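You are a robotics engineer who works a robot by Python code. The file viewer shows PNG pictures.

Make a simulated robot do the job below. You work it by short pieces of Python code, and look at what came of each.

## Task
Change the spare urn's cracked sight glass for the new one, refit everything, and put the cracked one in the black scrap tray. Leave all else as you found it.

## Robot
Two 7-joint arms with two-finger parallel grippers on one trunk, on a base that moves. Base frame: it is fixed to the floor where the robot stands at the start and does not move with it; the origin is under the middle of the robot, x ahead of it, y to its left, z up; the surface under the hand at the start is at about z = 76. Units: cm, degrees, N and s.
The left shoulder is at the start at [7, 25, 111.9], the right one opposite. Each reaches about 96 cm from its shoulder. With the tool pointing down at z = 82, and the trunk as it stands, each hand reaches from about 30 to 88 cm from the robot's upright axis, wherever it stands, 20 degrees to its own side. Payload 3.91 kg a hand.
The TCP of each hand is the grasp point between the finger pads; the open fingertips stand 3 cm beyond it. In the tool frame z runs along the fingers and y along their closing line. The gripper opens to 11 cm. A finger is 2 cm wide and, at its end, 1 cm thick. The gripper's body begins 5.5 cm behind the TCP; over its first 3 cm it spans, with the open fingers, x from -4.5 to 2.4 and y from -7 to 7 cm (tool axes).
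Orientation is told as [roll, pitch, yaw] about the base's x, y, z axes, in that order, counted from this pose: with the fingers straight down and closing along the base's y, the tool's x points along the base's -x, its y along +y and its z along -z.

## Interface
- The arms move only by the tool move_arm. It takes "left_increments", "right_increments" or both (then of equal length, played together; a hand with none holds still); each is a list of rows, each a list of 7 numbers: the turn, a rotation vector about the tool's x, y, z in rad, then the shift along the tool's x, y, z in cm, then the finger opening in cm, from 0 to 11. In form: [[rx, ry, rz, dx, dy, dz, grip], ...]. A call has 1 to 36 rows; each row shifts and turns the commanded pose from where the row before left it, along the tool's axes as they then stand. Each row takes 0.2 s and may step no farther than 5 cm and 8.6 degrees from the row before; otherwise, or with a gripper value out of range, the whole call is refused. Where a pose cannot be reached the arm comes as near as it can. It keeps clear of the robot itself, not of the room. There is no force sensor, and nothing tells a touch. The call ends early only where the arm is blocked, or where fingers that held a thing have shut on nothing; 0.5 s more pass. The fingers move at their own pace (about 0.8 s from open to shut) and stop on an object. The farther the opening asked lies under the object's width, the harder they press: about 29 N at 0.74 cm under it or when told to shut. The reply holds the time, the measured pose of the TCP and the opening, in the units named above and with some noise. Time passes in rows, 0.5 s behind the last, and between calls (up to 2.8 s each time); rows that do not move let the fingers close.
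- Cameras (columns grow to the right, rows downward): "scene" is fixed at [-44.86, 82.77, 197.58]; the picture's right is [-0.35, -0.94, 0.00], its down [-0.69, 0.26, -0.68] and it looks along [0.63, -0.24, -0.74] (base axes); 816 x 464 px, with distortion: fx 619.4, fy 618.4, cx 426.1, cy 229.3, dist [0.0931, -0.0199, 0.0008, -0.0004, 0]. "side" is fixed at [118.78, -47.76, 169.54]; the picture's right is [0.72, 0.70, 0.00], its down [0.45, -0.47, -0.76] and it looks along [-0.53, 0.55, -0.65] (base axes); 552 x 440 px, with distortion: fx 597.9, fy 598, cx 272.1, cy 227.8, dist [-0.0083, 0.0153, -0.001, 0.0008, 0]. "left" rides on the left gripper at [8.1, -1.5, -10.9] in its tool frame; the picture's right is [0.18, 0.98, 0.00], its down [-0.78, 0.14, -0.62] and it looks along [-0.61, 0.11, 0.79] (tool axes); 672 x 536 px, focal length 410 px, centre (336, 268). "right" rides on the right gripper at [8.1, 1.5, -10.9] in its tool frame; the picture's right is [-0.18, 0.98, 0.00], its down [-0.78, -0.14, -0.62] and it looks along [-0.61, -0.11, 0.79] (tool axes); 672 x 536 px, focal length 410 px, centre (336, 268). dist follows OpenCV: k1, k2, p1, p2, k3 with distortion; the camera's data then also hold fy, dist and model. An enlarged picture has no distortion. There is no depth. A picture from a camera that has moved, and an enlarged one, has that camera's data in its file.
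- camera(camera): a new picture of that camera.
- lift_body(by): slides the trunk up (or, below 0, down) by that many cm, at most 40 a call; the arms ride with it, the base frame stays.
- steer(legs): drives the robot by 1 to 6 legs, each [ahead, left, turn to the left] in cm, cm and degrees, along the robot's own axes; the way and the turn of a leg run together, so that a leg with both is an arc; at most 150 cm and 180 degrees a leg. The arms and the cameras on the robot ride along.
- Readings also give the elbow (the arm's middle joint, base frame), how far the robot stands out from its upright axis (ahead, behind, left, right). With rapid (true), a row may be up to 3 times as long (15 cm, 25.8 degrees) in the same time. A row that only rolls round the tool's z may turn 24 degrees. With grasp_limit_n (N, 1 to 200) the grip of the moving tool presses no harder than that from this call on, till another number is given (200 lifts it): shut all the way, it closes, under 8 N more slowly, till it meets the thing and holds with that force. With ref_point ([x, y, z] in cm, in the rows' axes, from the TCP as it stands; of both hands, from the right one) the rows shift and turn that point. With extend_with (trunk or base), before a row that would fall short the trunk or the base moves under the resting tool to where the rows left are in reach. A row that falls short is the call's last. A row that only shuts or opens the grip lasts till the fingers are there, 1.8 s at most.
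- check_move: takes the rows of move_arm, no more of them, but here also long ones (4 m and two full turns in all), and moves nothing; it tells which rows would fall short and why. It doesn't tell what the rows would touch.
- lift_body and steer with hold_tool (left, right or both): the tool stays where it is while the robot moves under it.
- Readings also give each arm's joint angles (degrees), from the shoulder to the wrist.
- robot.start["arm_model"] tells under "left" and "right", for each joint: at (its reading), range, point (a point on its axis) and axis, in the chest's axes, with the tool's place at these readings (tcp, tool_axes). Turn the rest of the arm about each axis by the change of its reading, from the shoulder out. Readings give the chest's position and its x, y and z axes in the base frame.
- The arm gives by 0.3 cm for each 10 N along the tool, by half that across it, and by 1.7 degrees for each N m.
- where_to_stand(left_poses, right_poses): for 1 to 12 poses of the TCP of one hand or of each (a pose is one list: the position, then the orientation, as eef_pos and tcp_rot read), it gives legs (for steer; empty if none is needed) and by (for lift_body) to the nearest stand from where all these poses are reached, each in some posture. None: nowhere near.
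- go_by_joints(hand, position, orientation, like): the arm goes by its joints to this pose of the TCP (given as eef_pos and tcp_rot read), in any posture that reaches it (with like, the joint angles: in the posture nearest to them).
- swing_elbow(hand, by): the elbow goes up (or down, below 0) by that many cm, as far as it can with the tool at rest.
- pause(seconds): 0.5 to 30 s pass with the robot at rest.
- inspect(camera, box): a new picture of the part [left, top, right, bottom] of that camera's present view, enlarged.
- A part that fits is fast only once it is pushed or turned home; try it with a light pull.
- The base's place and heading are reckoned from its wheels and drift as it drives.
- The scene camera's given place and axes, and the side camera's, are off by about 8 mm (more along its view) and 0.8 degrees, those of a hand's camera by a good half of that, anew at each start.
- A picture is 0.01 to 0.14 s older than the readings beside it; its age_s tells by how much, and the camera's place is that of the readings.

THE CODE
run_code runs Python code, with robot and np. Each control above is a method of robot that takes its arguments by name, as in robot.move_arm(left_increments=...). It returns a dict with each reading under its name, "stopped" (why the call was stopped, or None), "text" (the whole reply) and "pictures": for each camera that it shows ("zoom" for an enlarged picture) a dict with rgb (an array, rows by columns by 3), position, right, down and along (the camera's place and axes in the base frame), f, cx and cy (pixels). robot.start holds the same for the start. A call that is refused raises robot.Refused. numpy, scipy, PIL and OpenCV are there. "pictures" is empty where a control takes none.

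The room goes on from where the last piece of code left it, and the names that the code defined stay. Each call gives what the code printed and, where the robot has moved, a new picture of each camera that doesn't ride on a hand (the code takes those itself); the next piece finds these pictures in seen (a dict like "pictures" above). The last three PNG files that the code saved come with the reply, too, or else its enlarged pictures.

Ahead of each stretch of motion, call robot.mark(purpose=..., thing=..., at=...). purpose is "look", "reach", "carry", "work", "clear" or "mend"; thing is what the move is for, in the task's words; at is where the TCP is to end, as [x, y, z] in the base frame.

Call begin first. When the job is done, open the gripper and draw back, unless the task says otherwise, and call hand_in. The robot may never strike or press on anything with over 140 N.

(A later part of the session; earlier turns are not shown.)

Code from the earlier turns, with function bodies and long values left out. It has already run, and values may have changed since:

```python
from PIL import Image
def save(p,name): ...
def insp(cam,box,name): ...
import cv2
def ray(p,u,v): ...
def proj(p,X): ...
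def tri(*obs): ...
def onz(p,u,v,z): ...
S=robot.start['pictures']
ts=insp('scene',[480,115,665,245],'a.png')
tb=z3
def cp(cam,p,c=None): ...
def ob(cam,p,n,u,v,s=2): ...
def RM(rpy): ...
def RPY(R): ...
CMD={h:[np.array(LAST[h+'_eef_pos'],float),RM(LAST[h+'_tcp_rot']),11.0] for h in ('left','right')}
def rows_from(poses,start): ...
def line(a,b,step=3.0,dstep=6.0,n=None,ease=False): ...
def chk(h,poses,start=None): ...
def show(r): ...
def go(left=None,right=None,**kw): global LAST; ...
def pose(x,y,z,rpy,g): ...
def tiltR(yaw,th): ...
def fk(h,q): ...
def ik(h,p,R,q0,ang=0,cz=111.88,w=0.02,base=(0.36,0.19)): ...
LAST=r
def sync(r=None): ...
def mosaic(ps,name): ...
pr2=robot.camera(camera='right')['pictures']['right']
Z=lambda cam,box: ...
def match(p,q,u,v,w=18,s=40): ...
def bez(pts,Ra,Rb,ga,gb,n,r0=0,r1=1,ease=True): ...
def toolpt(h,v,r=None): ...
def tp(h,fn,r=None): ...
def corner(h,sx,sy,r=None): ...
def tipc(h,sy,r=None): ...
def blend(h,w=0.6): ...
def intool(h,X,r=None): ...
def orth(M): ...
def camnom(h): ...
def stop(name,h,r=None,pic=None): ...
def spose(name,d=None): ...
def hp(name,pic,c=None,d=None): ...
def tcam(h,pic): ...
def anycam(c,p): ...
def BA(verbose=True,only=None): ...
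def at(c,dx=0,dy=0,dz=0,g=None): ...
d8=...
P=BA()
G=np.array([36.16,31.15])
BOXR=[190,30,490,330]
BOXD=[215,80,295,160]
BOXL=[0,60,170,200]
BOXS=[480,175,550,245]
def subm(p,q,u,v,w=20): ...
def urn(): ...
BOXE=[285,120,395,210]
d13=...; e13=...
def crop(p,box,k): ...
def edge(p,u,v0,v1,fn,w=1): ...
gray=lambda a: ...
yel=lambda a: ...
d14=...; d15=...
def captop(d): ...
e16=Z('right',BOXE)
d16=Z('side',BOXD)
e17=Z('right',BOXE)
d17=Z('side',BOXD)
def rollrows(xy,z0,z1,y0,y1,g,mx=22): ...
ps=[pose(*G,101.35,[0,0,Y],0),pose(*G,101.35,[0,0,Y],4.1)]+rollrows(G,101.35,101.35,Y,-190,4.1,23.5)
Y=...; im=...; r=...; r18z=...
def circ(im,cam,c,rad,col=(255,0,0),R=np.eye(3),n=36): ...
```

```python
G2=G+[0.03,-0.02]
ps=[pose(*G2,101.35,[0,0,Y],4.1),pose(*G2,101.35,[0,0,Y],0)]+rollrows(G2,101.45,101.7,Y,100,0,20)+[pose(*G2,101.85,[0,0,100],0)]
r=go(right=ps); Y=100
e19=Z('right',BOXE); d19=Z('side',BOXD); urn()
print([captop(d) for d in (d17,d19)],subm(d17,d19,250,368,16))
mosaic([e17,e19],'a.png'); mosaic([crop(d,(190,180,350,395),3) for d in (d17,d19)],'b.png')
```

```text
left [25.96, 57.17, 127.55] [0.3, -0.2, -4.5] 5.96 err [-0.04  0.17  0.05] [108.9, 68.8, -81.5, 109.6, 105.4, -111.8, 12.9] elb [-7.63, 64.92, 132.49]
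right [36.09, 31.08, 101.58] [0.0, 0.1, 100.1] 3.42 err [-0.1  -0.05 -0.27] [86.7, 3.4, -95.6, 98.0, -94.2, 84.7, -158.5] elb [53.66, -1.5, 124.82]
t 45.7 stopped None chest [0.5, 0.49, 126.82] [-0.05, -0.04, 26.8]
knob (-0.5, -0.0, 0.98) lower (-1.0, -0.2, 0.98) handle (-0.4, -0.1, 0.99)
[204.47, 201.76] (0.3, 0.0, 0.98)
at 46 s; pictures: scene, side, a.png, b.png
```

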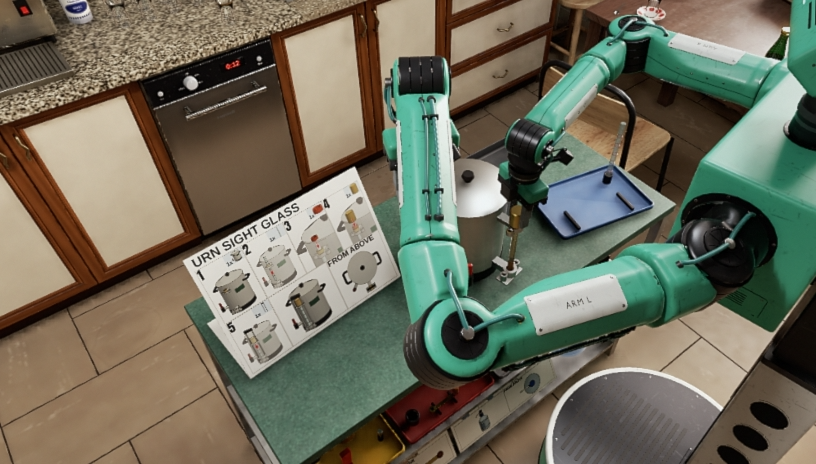

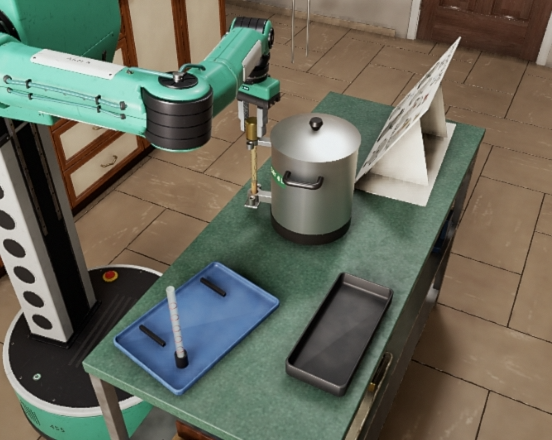

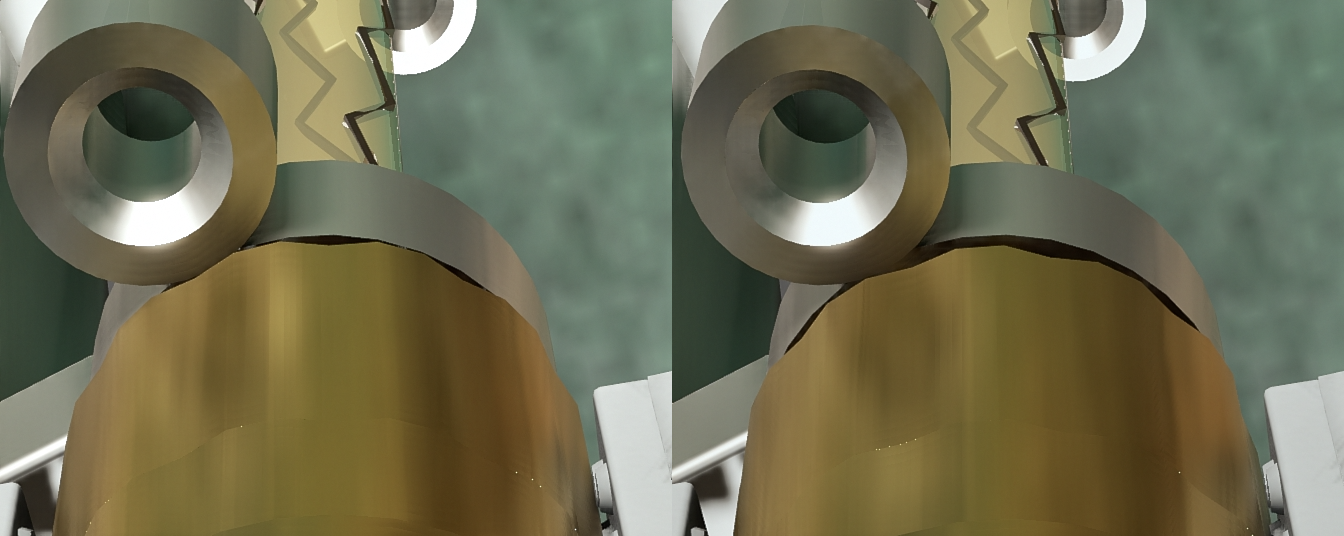

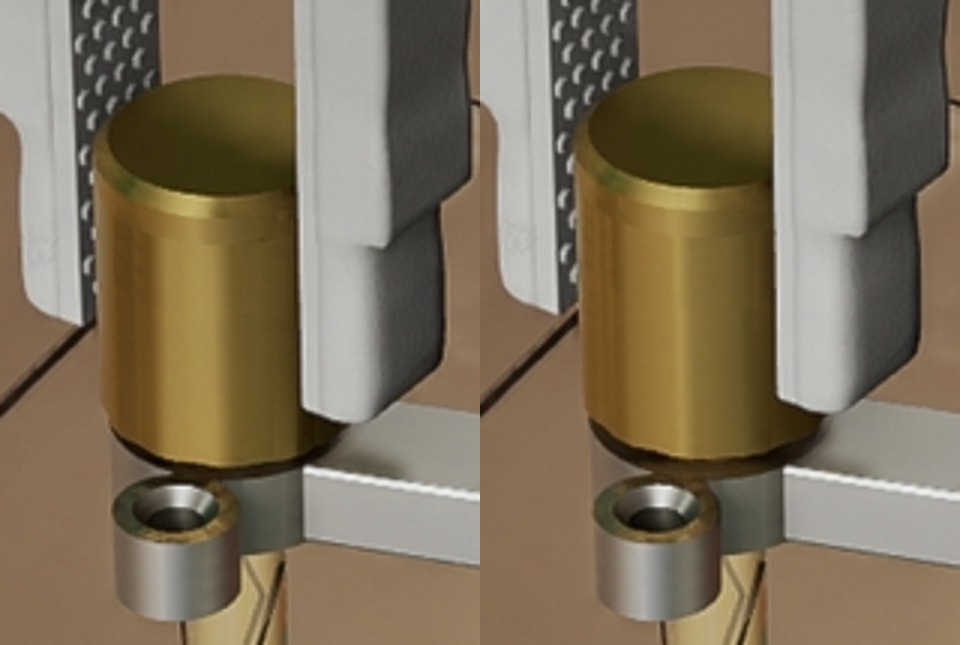

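```python
z=101.48
ps=[pose(*G2,z,[0,0,Y],0),pose(*G2,z,[0,0,Y],4.1)]+rollrows(G2,z,z,Y,-210,4.1,23.5)
r=chk('right',ps)
if 'every row' in r['text']:
    r=go(right=ps); Y=-210
    r20z=Z('right',BOXR); im=r20z['rgb'].astype('uint8').copy(); circ(im,tcam('right',r20z),[0,0,-0.18],1.5); Image.fromarray(im).save('c.png')
    ps=[pose(*G2,z,[0,0,Y],0)]+rollrows(G2,z+.1,z+.37,Y,100,0,21)+[pose(*G2,z+.52,[0,0,100],0)]
    r=go(right=ps); Y=100
    e21=Z('right',BOXE); d21=Z('side',BOXD); urn()
    print([captop(d) for d in (d19,d21)],subm(d19,d21,250,368,16))
    mosaic([e19,e21],'a.png'); mosaic([crop(d,(190,180,350,395),3) for d in (d19,d21)],'b.png')
```

```text
every row is in reach
left [25.91, 57.13, 127.57] [0.4, -0.2, -4.5] 5.96 err [-0.09  0.13  0.07] [108.7, 68.9, -81.5, 109.6, 105.3, -111.6, 12.9] elb [-7.58, 65.25, 132.55]
right [36.04, 31.06, 101.56] [0.0, 0.2, 149.9] 4.15 err [-0.15 -0.07  0.08] [72.8, 3.0, -81.8, 98.0, -106.6, 99.3, 149.1] elb [51.74, -2.14, 115.19]
t 49.7 stopped None chest [0.31, 0.43, 126.88] [-0.05, -0.04, 26.8]
left [25.95, 57.16, 127.56] [0.4, -0.2, -4.7] 5.96 err [-0.05  0.16  0.06] [108.9, 68.8, -81.5, 109.6, 105.4, -111.8, 12.9] elb [-7.71, 64.97, 132.21]
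right [36.11, 31.16, 101.76] [0.0, 0.1, 100.1] 3.47 err [-0.08  0.03 -0.24] [86.8, 3.4, -95.4, 98.1, -94.2, 85.0, -158.4] elb [53.39, -1.69, 124.48]
t 54.2 stopped None chest [0.37, 0.49, 126.82] [-0.05, -0.04, 26.8]
knob (0.2, -0.2, 0.98) lower (-0.8, -0.8, 0.98) handle (-0.2, -0.1, 0.99)
[201.76, 197.93] (0.8, -0.9, 0.99)
at 54 s; pictures: scene, side, c.png, a.png, b.png
```

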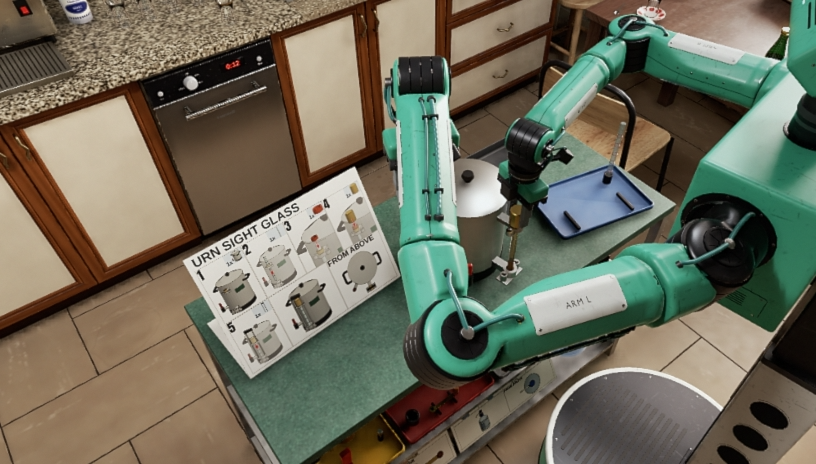

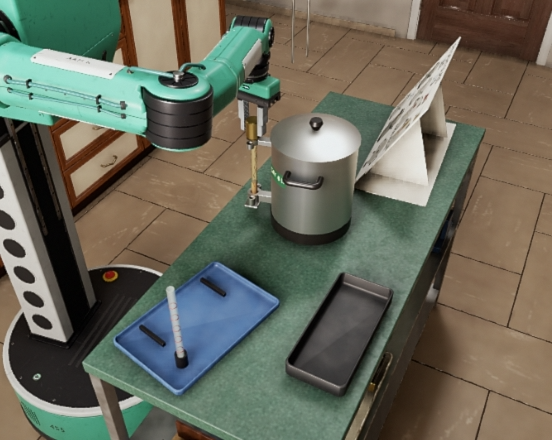

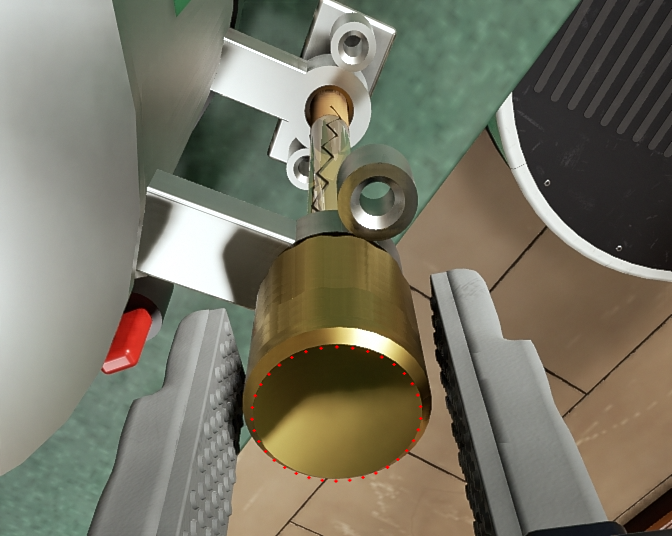

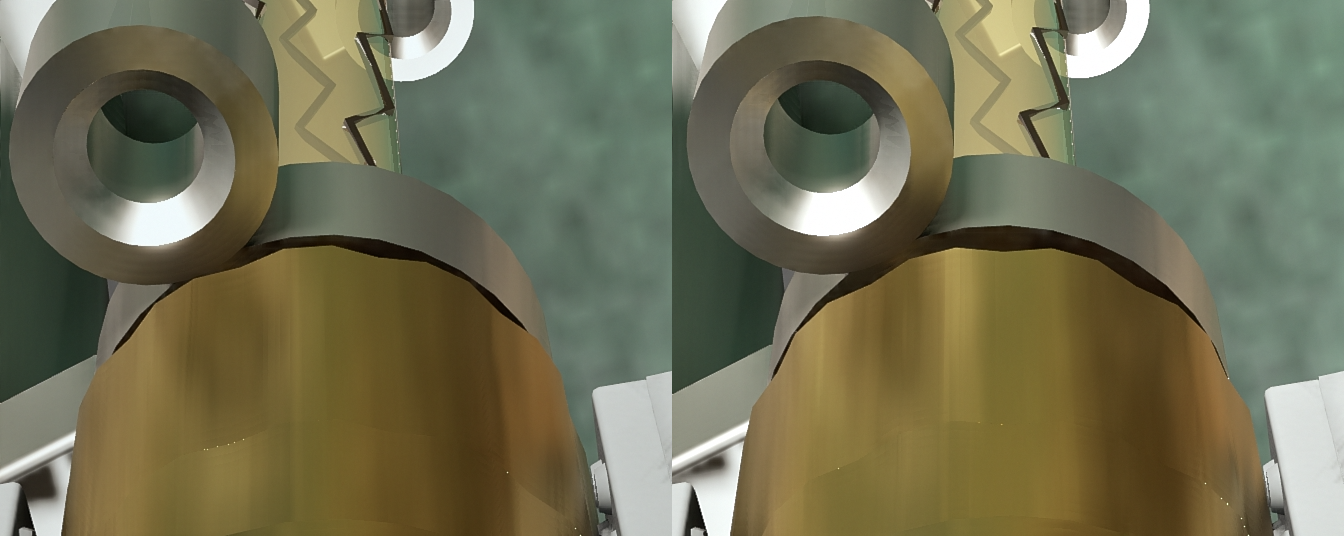

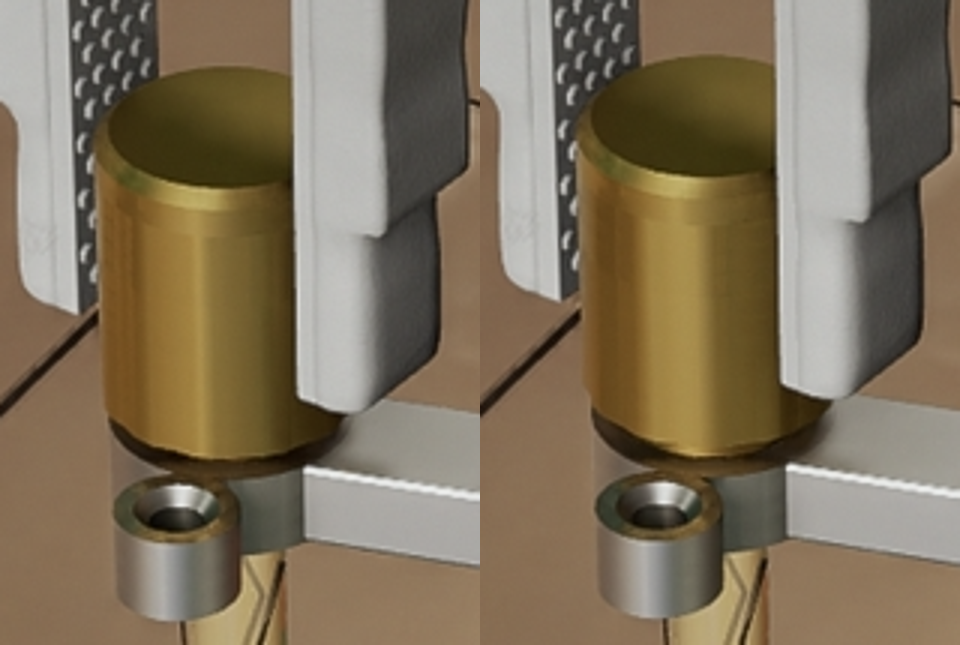

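```python
TURN=871
def unstroke(z):
    global Y,TURN,dprev
    ps=[pose(*G2,z,[0,0,Y],0),pose(*G2,z,[0,0,Y],4.1)]+rollrows(G2,z,z,Y,-215,4.1,23.5)
    ps+=[pose(*G2,z,[0,0,-215],4.1),pose(*G2,z,[0,0,-215],0)]+rollrows(G2,z+.1,z+.37,-215,100,0,22.6)+[pose(*G2,z+.52,[0,0,100],0)]
    print(len(ps)); r=chk('right',ps)
    if 'every row' not in r['text']: return
    r=go(right=ps); Y=100; TURN+=315
    e=Z('right',BOXE); d=Z('side',BOXD); urn()
    print(TURN,[captop(x) for x in (dprev,d)],subm(dprev,d,250,368,16))
    mosaic([e]+[crop(x,(190,170,350,395),3) for x in (dprev,d)],'b.png'); dprev=d
def captop(d): return round(float(np.mean([edge(d,u,170,215,lambda a:a[...,2]) for u in (262,265,268,271)])),2)
dprev=d21
unstroke(101.62)
```

```text
35
every row is in reach
left [25.91, 57.14, 127.57] [0.4, -0.2, -4.7] 5.96 err [-0.09  0.14  0.07] [108.8, 68.8, -81.5, 109.6, 105.4, -111.8, 12.9] elb [-7.71, 64.97, 132.21]
right [36.11, 31.17, 102.28] [-0.2, 0.2, 100.1] 3.42 err [-0.08  0.04  0.14] [87.0, 3.4, -95.0, 98.3, -94.0, 85.4, -158.5] elb [53.24, -1.73, 124.64]
t 62.8 stopped None chest [0.3, 0.43, 126.85] [-0.05, -0.04, 26.8]
knob (-1.3, -0.2, 0.98) lower (-1.1, -0.1, 0.98) handle (-1.4, -0.2, 0.98)
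1186 [197.93, 190.61] (-1.5, 1.1, 0.98)
at 63 s; pictures: scene, side, b.png
```

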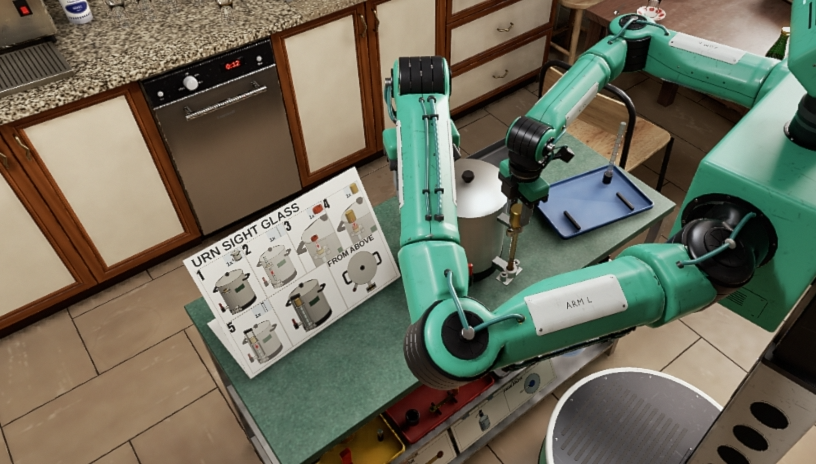

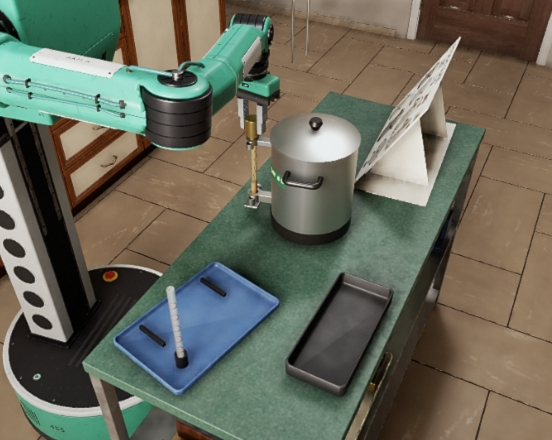

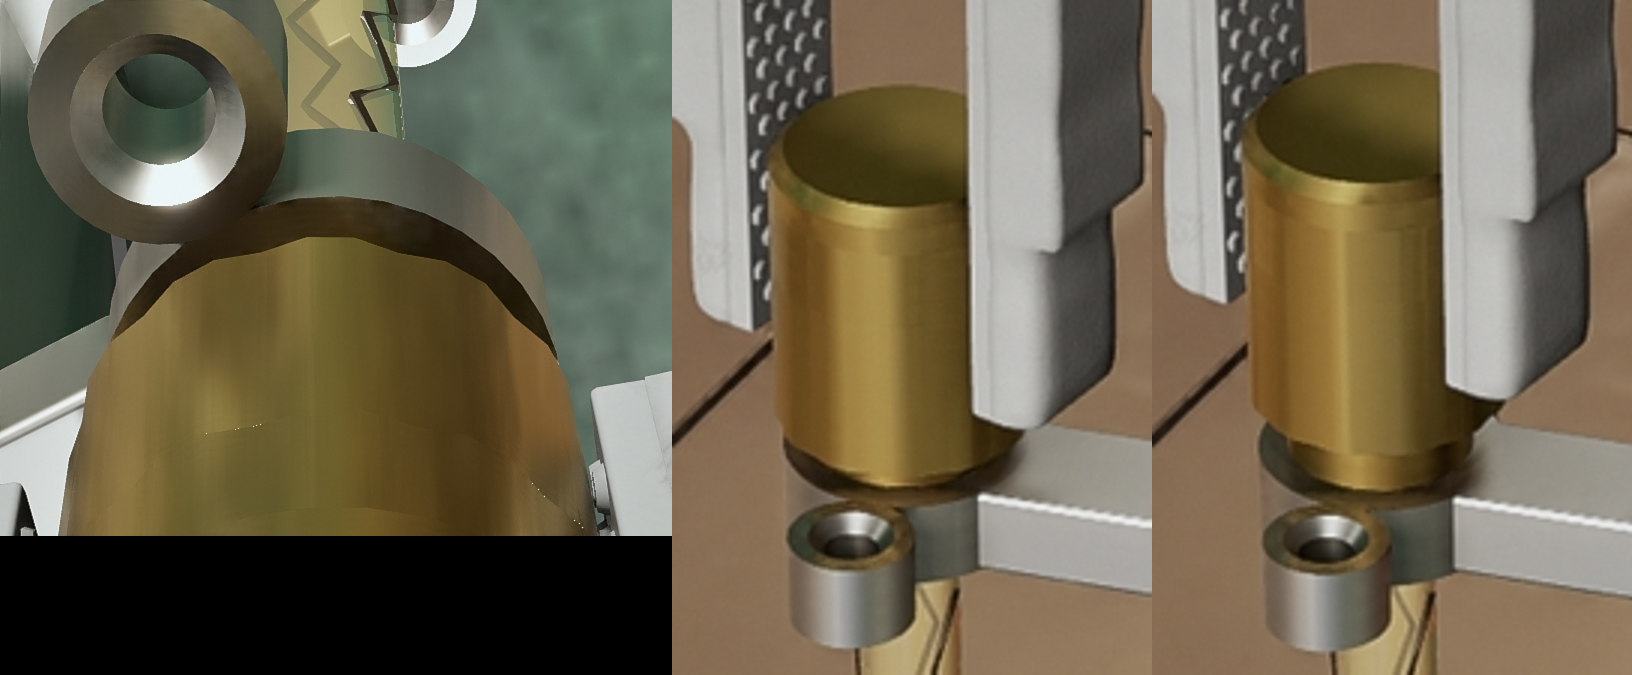

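```python
robot.mark(purpose='carry',thing='brass cap',at=[57,5,80.3])
r=go(right=[pose(*G2,z,[0,0,100],0) for z in (102.6,103.5,104.7,106,107)]); R_22=LAST
d22=Z('side',BOXD); s22=Z('scene',BOXS); l22=insp('left',BOXL,'b.png'); r22=insp('right',BOXR,'c.png')
mosaic([crop(d22,(170,60,370,400),2),crop(s22,(300,80,540,420),2)],'a.png'); urn()
```

```text
left [25.9, 57.13, 127.57] [0.3, -0.2, -4.6] 5.96 err [-0.1   0.13  0.07] [108.8, 68.8, -81.5, 109.6, 105.4, -111.8, 12.9] elb [-7.71, 64.97, 132.21]
right [36.08, 31.08, 107.19] [-0.2, 0.2, 100.0] 3.42 err [-0.11 -0.05  0.19] [90.7, 3.6, -91.4, 98.8, -89.9, 88.7, -158.3] elb [53.89, -1.69, 127.53]
t 64.2 stopped None chest [0.3, 0.42, 126.85] [-0.05, -0.04, 26.8]
knob (-1.3, -0.2, 0.97) lower (-1.1, -0.1, 0.98) handle (-1.4, -0.2, 0.98)
at 64 s; pictures: scene, side, b.png, c.png, a.png
```

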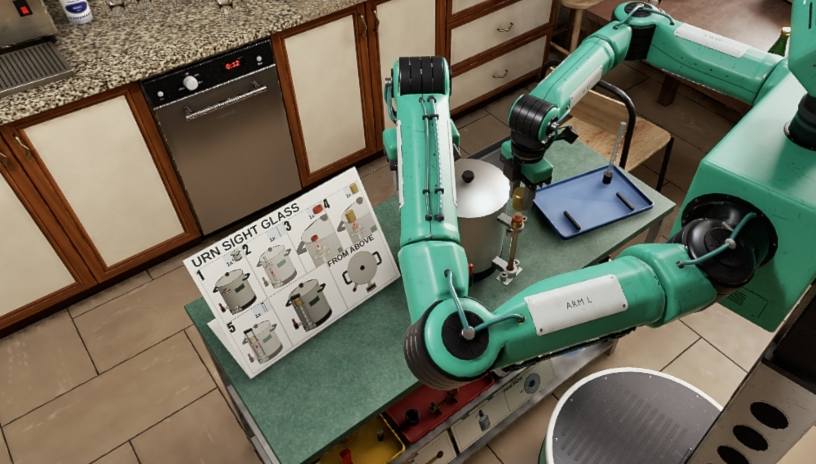

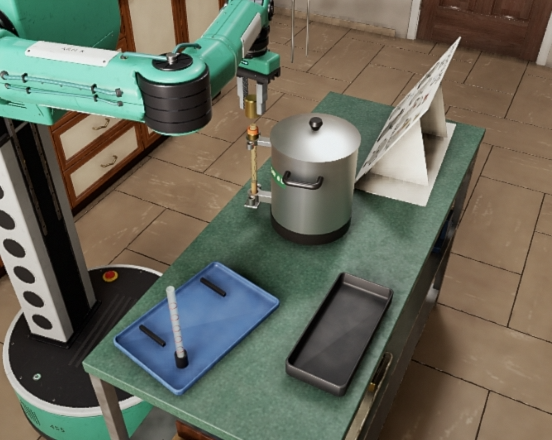

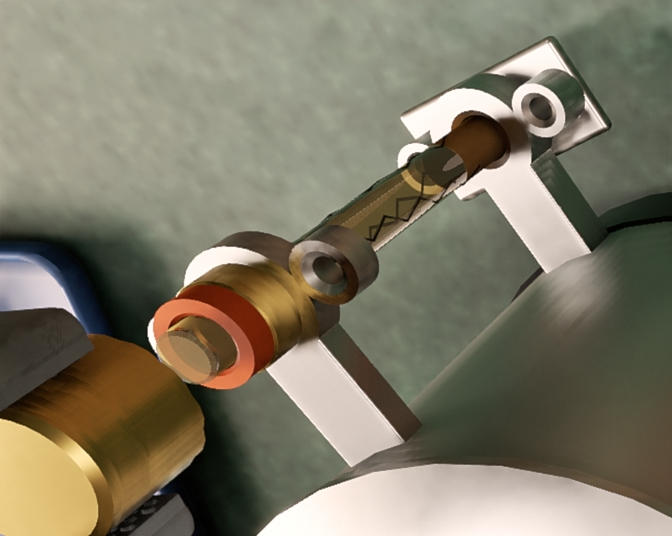

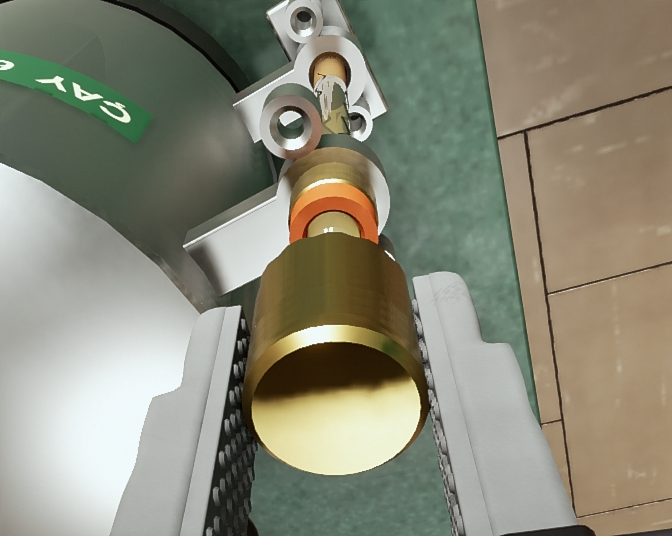

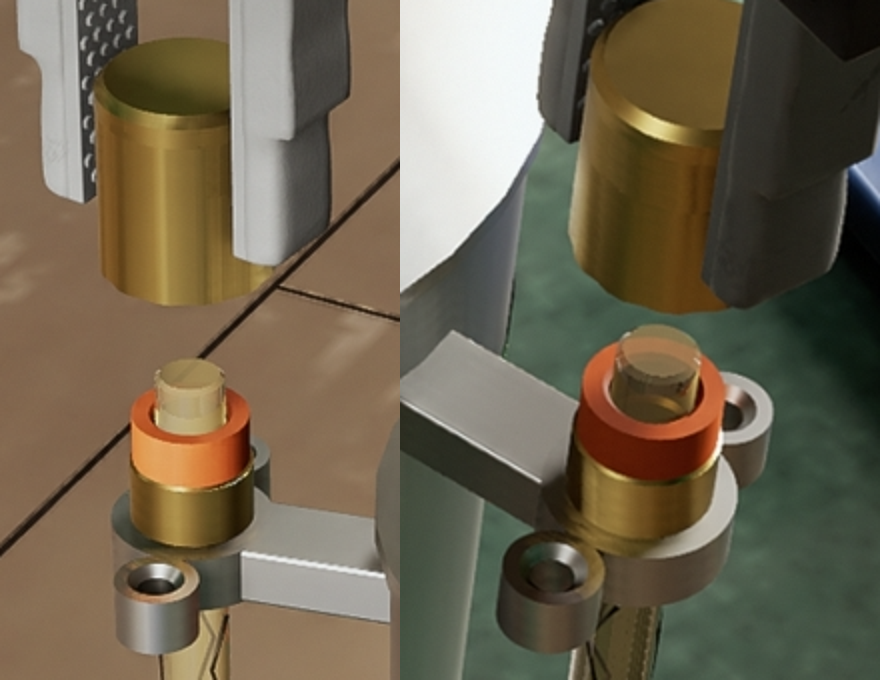

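```python
cd=cp('side',d22); cs=cp('scene',s22); stop('L22','left',R_22,l22); cl=hp('L22',l22)
print('glass top',tri((cd,265,247.5),(cs,300+259/2,80+351/2),(cl,184,356)))
print('seal top',tri((cd,265,268),(cs,300+253/2,80+389/2),(cl,204,342)))
print('ue+',tri((cs,300+151/2,80+571/2),(cl,324,271)),'le+',onz(cl,538,108,82.1))
def zon(cam,u,v,xy):
    o,d=ray(cam,u,v); t=((np.array(xy)-o[:2])@d[:2])/(d[:2]@d[:2]); return (o+t*d).round(2)
Gn=np.array([36.1,31.13]); nd=cd['position'][:2]-Gn; nd/=np.linalg.norm(nd)
for nm,v,rad in (('glass top',247.5,0),('seal top',282.5,1.165),('seal bot',303.5,1.165),('boss bot',333,1.22),('cap top',98,0),('cap bot',212.5,1.72)): print(nm,zon(cd,265,v,Gn+nd*rad))
print('holder base',onz(cp('side',tb),238,348,76.4),onz(cp('side',tb),235,318,79.5))
print('rail foot',zon(cp('side',tb),188,285,P['r2a'][:2]),zon(cp('scene',ts),436,406,P['r1b'][:2]),P['r1a'],P['r1b'],P['r2a'],P['r2b'])
print('table corner',tri((cp('scene',ts),312,9),(hp('R2',pr2),315,327)))
t2=insp('side',[170,255,290,345],'a.png'); t3=insp('scene',[525,160,660,245],'b.png')
```

```text
glass top (array([ 36.08,  31.18, 100.65]), [0.05, 0.05, 0.07])
seal top (array([36.09, 31.17, 99.72]), [0.07, 0.05, 0.07])
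ue+ (array([35.01, 33.32, 97.23]), [0.01, 0.01]) le+ [34.96 33.32 82.1 ]
glass top [ 36.08  31.11 100.68]
seal top [36.9  30.28 99.79]
seal bot [36.89 30.27 98.83]
boss bot [36.91 30.21 97.49]
cap top [ 36.18  31.21 107.27]
cap bot [ 37.35  29.95 103.28]
holder base [ 59.59 -11.25  76.4 ] [ 59.64 -11.14  79.5 ]
rail foot [ 53.31 -10.39  76.45] [45.09  5.98 76.69] [51.944  6.609 77.562] [45.173  6.084 77.523] [ 53.332 -10.348  77.557] [ 46.401 -10.831  77.504]
table corner (array([92.95, -9.28, 75.26]), [0.15, 0.15])
at 64 s; pictures: a.png, b.png
```

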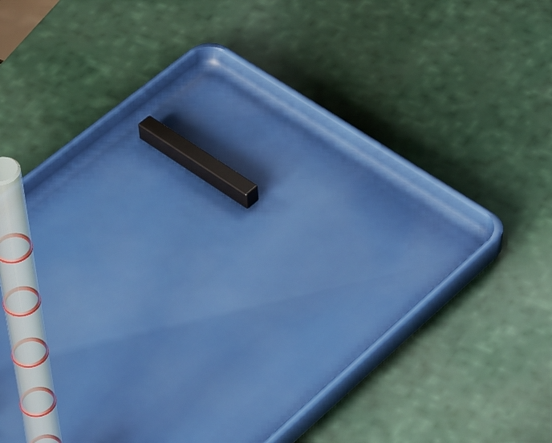

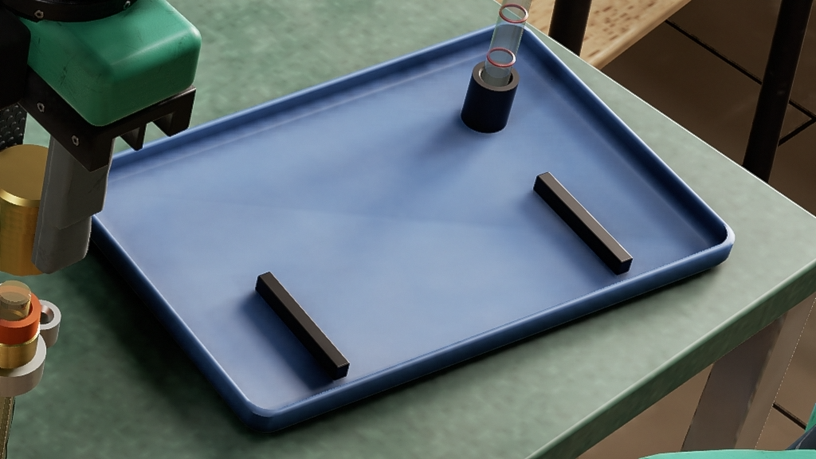

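```python
NG=np.array([58.92,-10.48,97.05])
def clearance(ps,pt=NG):
    q=np.array(LAST['right_joint angles']); out=[]
    for p,R,g in ps:
        q,e,el=ik('right',p,R,q,26.7,126.9); w=p-R[:,2]*19
        T=np.linspace(0,1,30)[:,None]; seg=el*(1-T)+w*T
        d=seg-pt; d[:,2]=np.maximum(d[:,2],0); out.append(round(float(np.linalg.norm(d,axis=1).min())))
    print('forearm to glass',out,'end',q.round(),el.round())
CAPS=np.array([47.8,-2.8]); SEALS=np.array([51.8,2.2])
c=CMD['right']; c[0]=c[0]+[-0.1,-0.01,0.1]
ps=bez([c[0],[40,18,109],[*CAPS,100],[*CAPS,81.3]],c[1],RM([0,0,50]),0,0,14,0,0.8)
clearance(ps); r=chk('right',ps)
if 'every row' in r['text']:
    robot.mark(purpose='carry',thing='brass cap',at=[*CAPS,80.3])
    r=go(right=ps); R_23=LAST
    r23=robot.camera(camera='right')['pictures']['right']; save(r23,'a.png')
    def boxat(cam,X,w,h):
        u,v=proj(cp(cam,S[cam]),X); return [int(u-w/2),int(v-h/2),int(u+w/2),int(v+h/2)]
    d23=insp('side',boxat('side',[*CAPS,79],80,70),'b.png'); s23=insp('scene',boxat('scene',[*CAPS,79],80,70),'c.png')
```

```text
forearm to glass [31, 31, 30, 30, 29, 28, 27, 25, 23, 20, 17, 15, 13, 12] end [  67.   52. -108.  117. -121.   66. -129.] [ 52. -36. 116.]
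every row is in reach
left [26.02, 56.97, 127.56] [0.3, -0.2, -4.6] 5.96 err [ 0.02 -0.03  0.06] [108.7, 68.9, -81.5, 109.5, 105.3, -111.7, 12.6] elb [-7.34, 65.04, 132.16]
right [48.09, -2.7, 81.37] [0.1, -0.3, 50.2] 3.42 err [0.29 0.1  0.07] [67.0, 52.8, -107.9, 117.6, -121.9, 65.9, -129.5] elb [52.27, -36.3, 116.45]
t 68.2 stopped None chest [0.41, 0.25, 126.99] [-0.05, -0.04, 26.8]
at 68 s; pictures: scene, side, a.png, b.png, c.png
```

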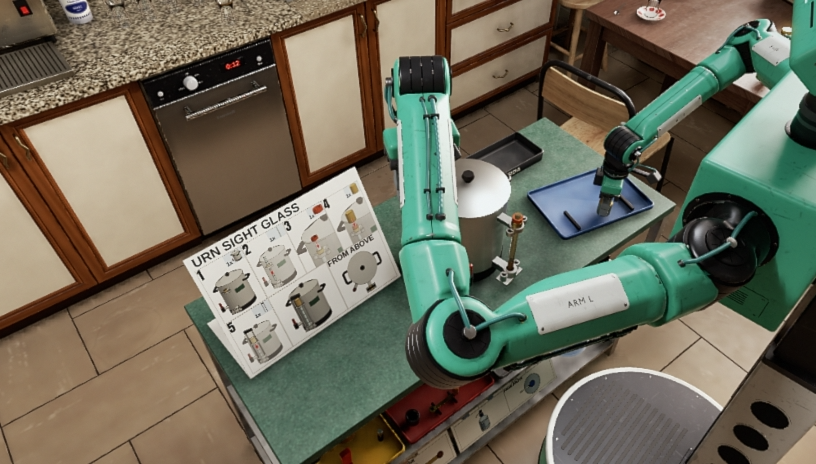

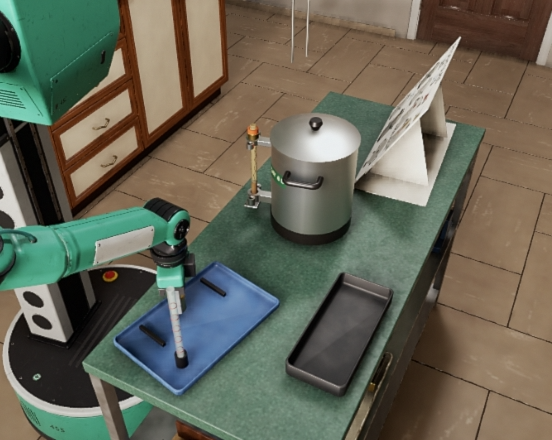

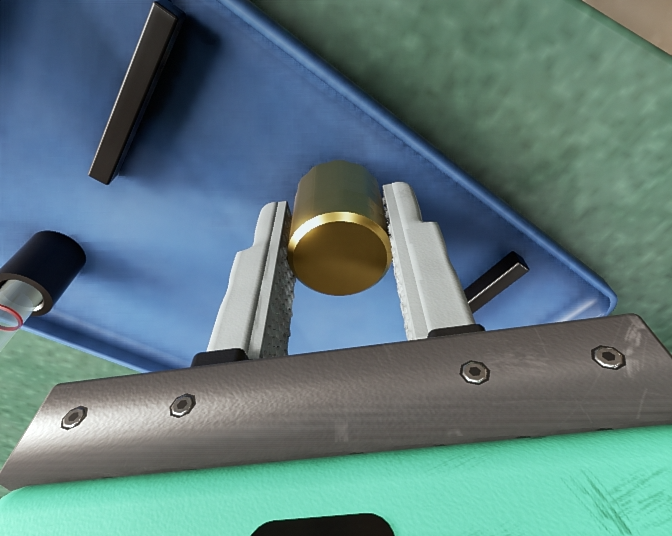

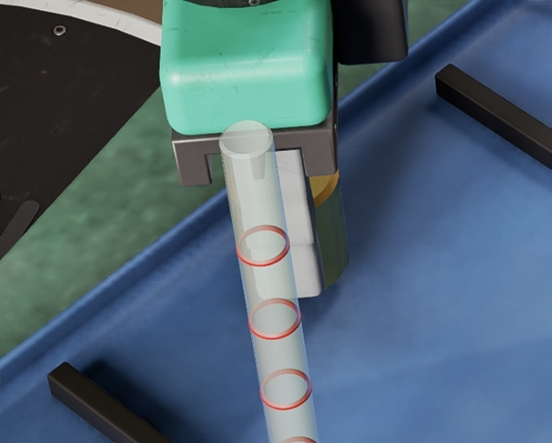

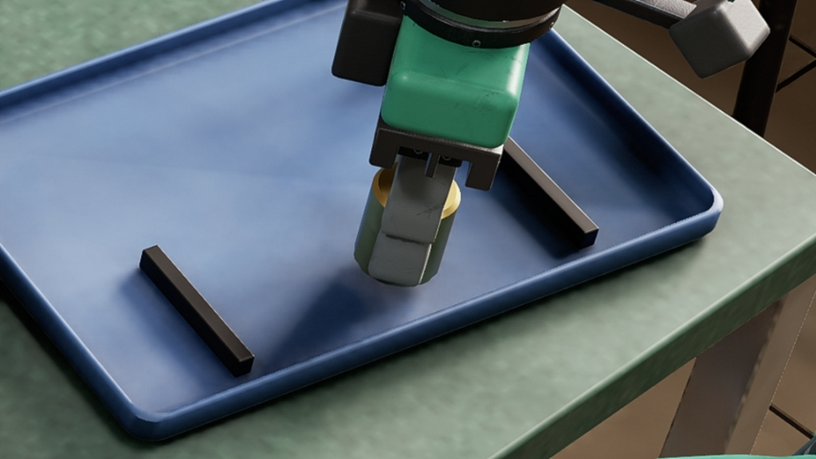

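```python
stop('R23','right',R_23,r23)
ob('R23',r23,'r2a',97.5,180.5,1.5);ob('R23',r23,'r2b',166.5,10.5,2);ob('scene',s23,'r2b',591,231);ob('side',d23,'r2b',57,368);ob('side',d23,'ng',246,139)
P=BA(only=['r2a','r2b','r1a','r1b','ng','hold','ue+','cap'])
fl=[zon(cp('scene',s23),588,245,P['r2b'][:2])[2]-zon(cp('scene',s23),591,231,P['r2b'][:2])[2],zon(cp('scene',s23),244,374,P['r1b'][:2])[2]-zon(cp('scene',s23),246,359,P['r1b'][:2])[2]]
FLOOR=(P['r2a'][2]+P['r2b'][2])/2+np.mean(fl); print(fl,FLOOR)
c=CMD['right']; zt=FLOOR+3.9-0.15
r=go(right=[pose(*CAPS,z,[0,0,50],0) for z in ((81.3+zt)/2,zt+0.15,zt)])
s24=Z('scene',boxat('scene',[*CAPS,79],80,70)); d24=Z('side',boxat('side',[*CAPS,79],80,70)); mosaic([crop(s24,(280,130,520,370),2),crop(d24,(220,130,460,370),2)],'a.png')
print(subm(s23,s24,430,160),81.3-zt, proj(cp('scene',s23),[*CAPS,86])-proj(cp('scene',s23),[*CAPS,87]))
```

```text
scene [ 0.084 -0.101  0.195  0.005 -0.089  0.141] [0.258 0.308 0.445 0.133 0.117 0.128]
side [-0.024 -0.208  0.369 -0.48  -0.021 -0.046] [0.275 0.331 0.334 0.154 0.127 0.125]
left [ 0.567  0.023  0.682 -0.208 -0.346  0.216] [0.027 0.122 0.161 0.085 0.091 0.093]
right [-0.24  -0.069  0.474 -0.339  0.472  0.086] [0.044 0.125 0.17  0.134 0.157 0.17 ]
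{'L': 2.769, 'W': 0.965} [0.198 0.012]
R8 [ 36.065  31.058 107.431] [-0.047  0.241 28.589] [ 0.005 -0.01   0.036  0.008 -0.003  0.   ]
L22 [ 25.899  57.142 127.565] [ 0.37  -0.23  -4.618] [-0.  0.  0.  0.  0. -0.]
R23 [48.11  -2.732 81.374] [ 0.06  -0.314 50.206] [-0.006 -0.011  0.002 -0.003  0.001 -0.001]
cap [ 36.15  31.15 101.5 ] [0.04 0.03 0.21]
hold [ 58.88 -10.5   79.55] [0.1  0.1  0.29]
ng [ 58.93 -10.48  97.05] [0.08 0.08 0.22]
r1a [51.95  6.65 77.61] [0.21 0.19 0.33]
r1b [45.19  6.12 77.57] [0.21 0.19 0.33]
r2a [ 53.3  -10.32  77.53] [0.13 0.07 0.27]
r2b [ 46.46 -10.79  77.62] [0.07 0.07 0.26]
ue+ [35.02 33.34 97.4 ] [0.03 0.03 0.21]
[np.float64(-0.7900000000000063), np.float64(-0.8700000000000045)] 76.74417655820875
left [26.02, 56.97, 127.56] [0.3, -0.2, -4.6] 5.96 err [ 0.02 -0.03  0.06] [108.7, 68.9, -81.5, 109.5, 105.3, -111.6, 12.6] elb [-7.34, 65.04, 132.16]
right [48.04, -2.51, 80.47] [0.1, -0.3, 50.3] 3.42 err [ 0.24  0.29 -0.02] [66.3, 52.2, -108.1, 116.6, -122.4, 65.2, -129.6] elb [52.02, -35.84, 115.82]
t 69.2 stopped None chest [0.41, 0.26, 126.99] [-0.05, -0.04, 26.8]
(-6.9, 16.8, 0.96) 0.8058234417912473 [-5.471 18.433]
at 69 s; pictures: scene, side, a.png
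```

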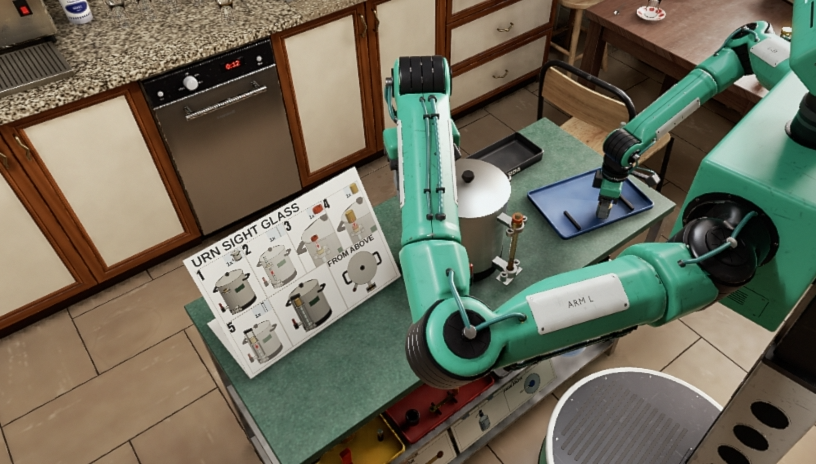

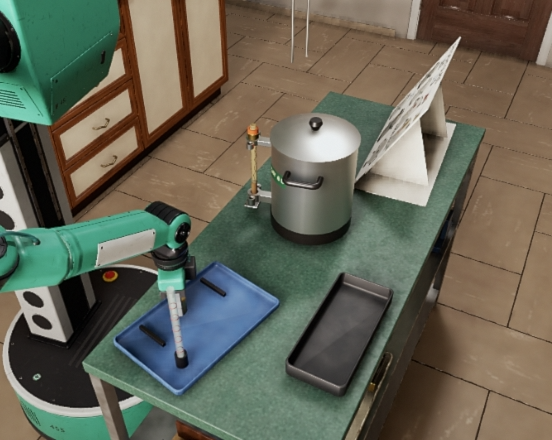

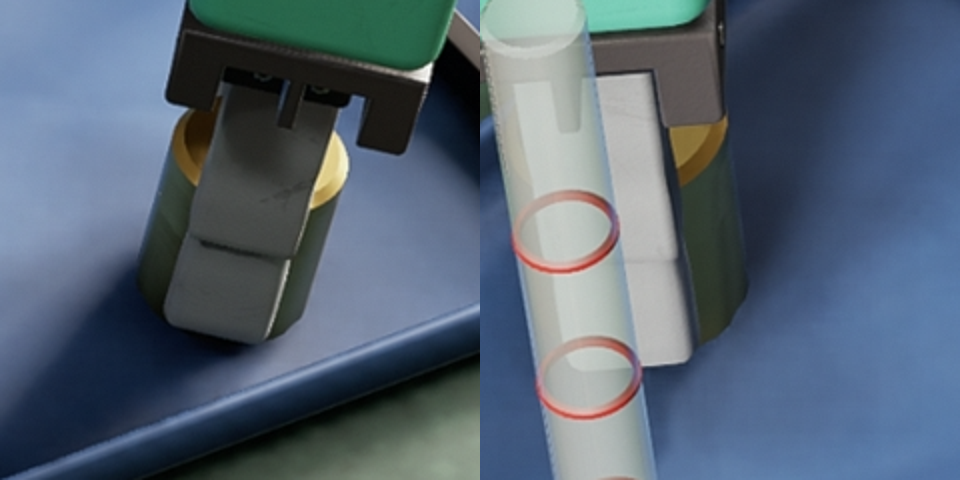

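```python
r=go(right=[pose(*CAPS,zt-0.27,[0,0,50],0)])
s25=Z('scene',boxat('scene',[*CAPS,79],80,70)); print(subm(s24,s25,425,175)); mosaic([crop(s25,(280,130,520,370),2)],'a.png'); r25=Z('right',BOXR)
```

```text
left [26.01, 56.96, 127.56] [0.5, -0.2, -4.7] 5.96 err [ 0.01 -0.04  0.06] [108.7, 68.9, -81.6, 109.5, 105.3, -111.6, 12.6] elb [-7.48, 65.28, 132.62]
right [48.05, -2.52, 80.47] [-0.1, -0.3, 50.3] 3.42 err [0.25 0.28 0.25] [66.2, 52.2, -108.1, 116.6, -122.6, 65.4, -129.5] elb [52.02, -35.84, 115.82]
t 69.8 stopped None chest [0.39, 0.25, 127.0] [-0.05, -0.04, 26.8]
(0.2, 0.2, 0.97)
at 70 s; pictures: scene, side, a.png
```

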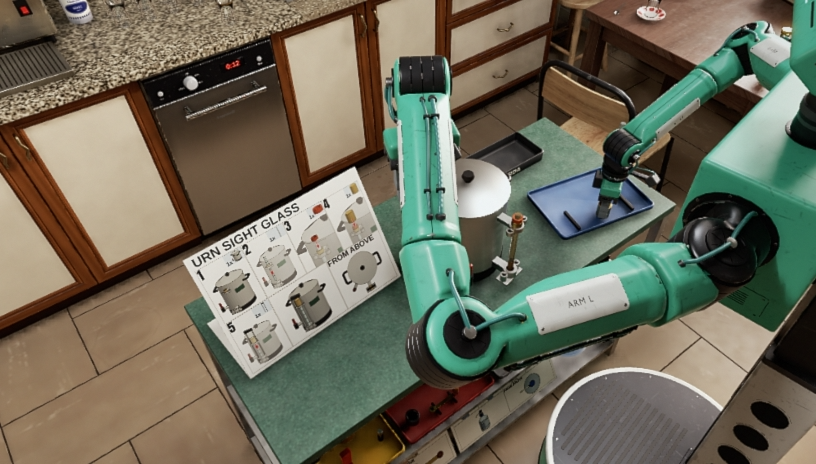

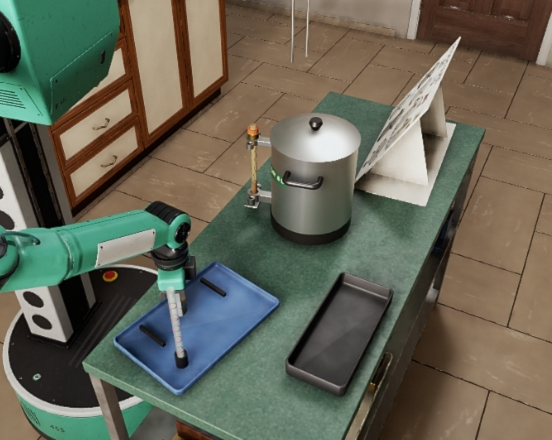

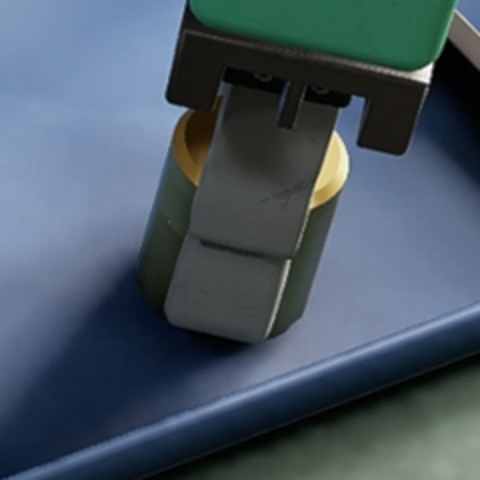

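```python
FLOOR=76.57; CAPCMD=pose(*CAPS,80.42,[0,0,50],4.4)
robot.mark(purpose='clear',thing='brass cap',at=[*CAPS,85])
ps=[pose(*CAPS,80.4,[0,0,50],0),CAPCMD,at(CAPCMD,dz=1),at(CAPCMD,dz=3.6)]
Gn=np.array([36.09,31.16])
ps2=bez([ps[-1][0],[*CAPS,102],[40,18,112],[*Gn,111],[*Gn,104.5]],ps[-1][1],RM([0,0,90]),4.4,3.3,14,0.1,0.9)
clearance(ps2); r=chk('right',ps+ps2)
if 'every row' in r['text']:
    r=go(right=ps[:2])
    robot.mark(purpose='reach',thing='seal',at=[*Gn,101.75])
    r=go(right=ps[2:]+ps2); R_26=LAST
    def views(n=''):
        global dv,sv,lv,rv_
        dv=Z('side',BOXD); sv=Z('scene',BOXS); lv=Z('left',BOXL); rv_=Z('right',BOXR)
        mosaic([crop(dv,(170,100,370,400),3),crop(sv,(300,130,540,430),3)],'a.png'); mosaic([lv,rv_],'b.png'); urn()
    views(); r26=rv_; d26=dv; s26=sv
```

```text
forearm to glass [15, 17, 19, 22, 25, 27, 29, 30, 31, 31, 31, 32, 31, 30] end [  88.    3.  -93.   97.  -92.   87. -149.] [ 53.  -2. 126.]
every row is in reach
left [26.02, 56.97, 127.57] [0.5, -0.2, -4.7] 5.96 err [ 0.02 -0.03  0.07] [108.7, 68.9, -81.5, 109.5, 105.3, -111.7, 12.6] elb [-7.78, 64.99, 132.26]
right [48.0, -2.51, 80.42] [-0.1, -0.2, 50.3] 4.39 err [0.2  0.29 0.  ] [66.2, 52.1, -108.1, 116.6, -122.6, 65.5, -129.4] elb [52.27, -35.95, 116.17]
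t 70.9 stopped None chest [0.41, 0.26, 126.99] [-0.05, -0.04, 26.8]
left [25.99, 57.01, 127.55] [0.4, -0.2, -4.5] 5.96 err [-0.01  0.01  0.05] [108.6, 68.8, -81.2, 109.6, 105.4, -111.9, 13.0] elb [-7.51, 65.03, 132.05]
right [36.09, 31.2, 104.59] [-0.3, 0.0, 90.0] 3.2 err [0.   0.04 0.09] [88.5, 3.6, -93.1, 98.7, -92.5, 87.1, -148.2] elb [53.54, -1.73, 125.5]
t 75.2 stopped None chest [0.34, 0.46, 126.88] [-0.05, -0.04, 26.8]
knob (-1.3, -0.2, 0.98) lower (-1.1, -0.1, 0.98) handle (-1.4, -0.2, 0.98)
at 75 s; pictures: scene, side, a.png, b.png
```

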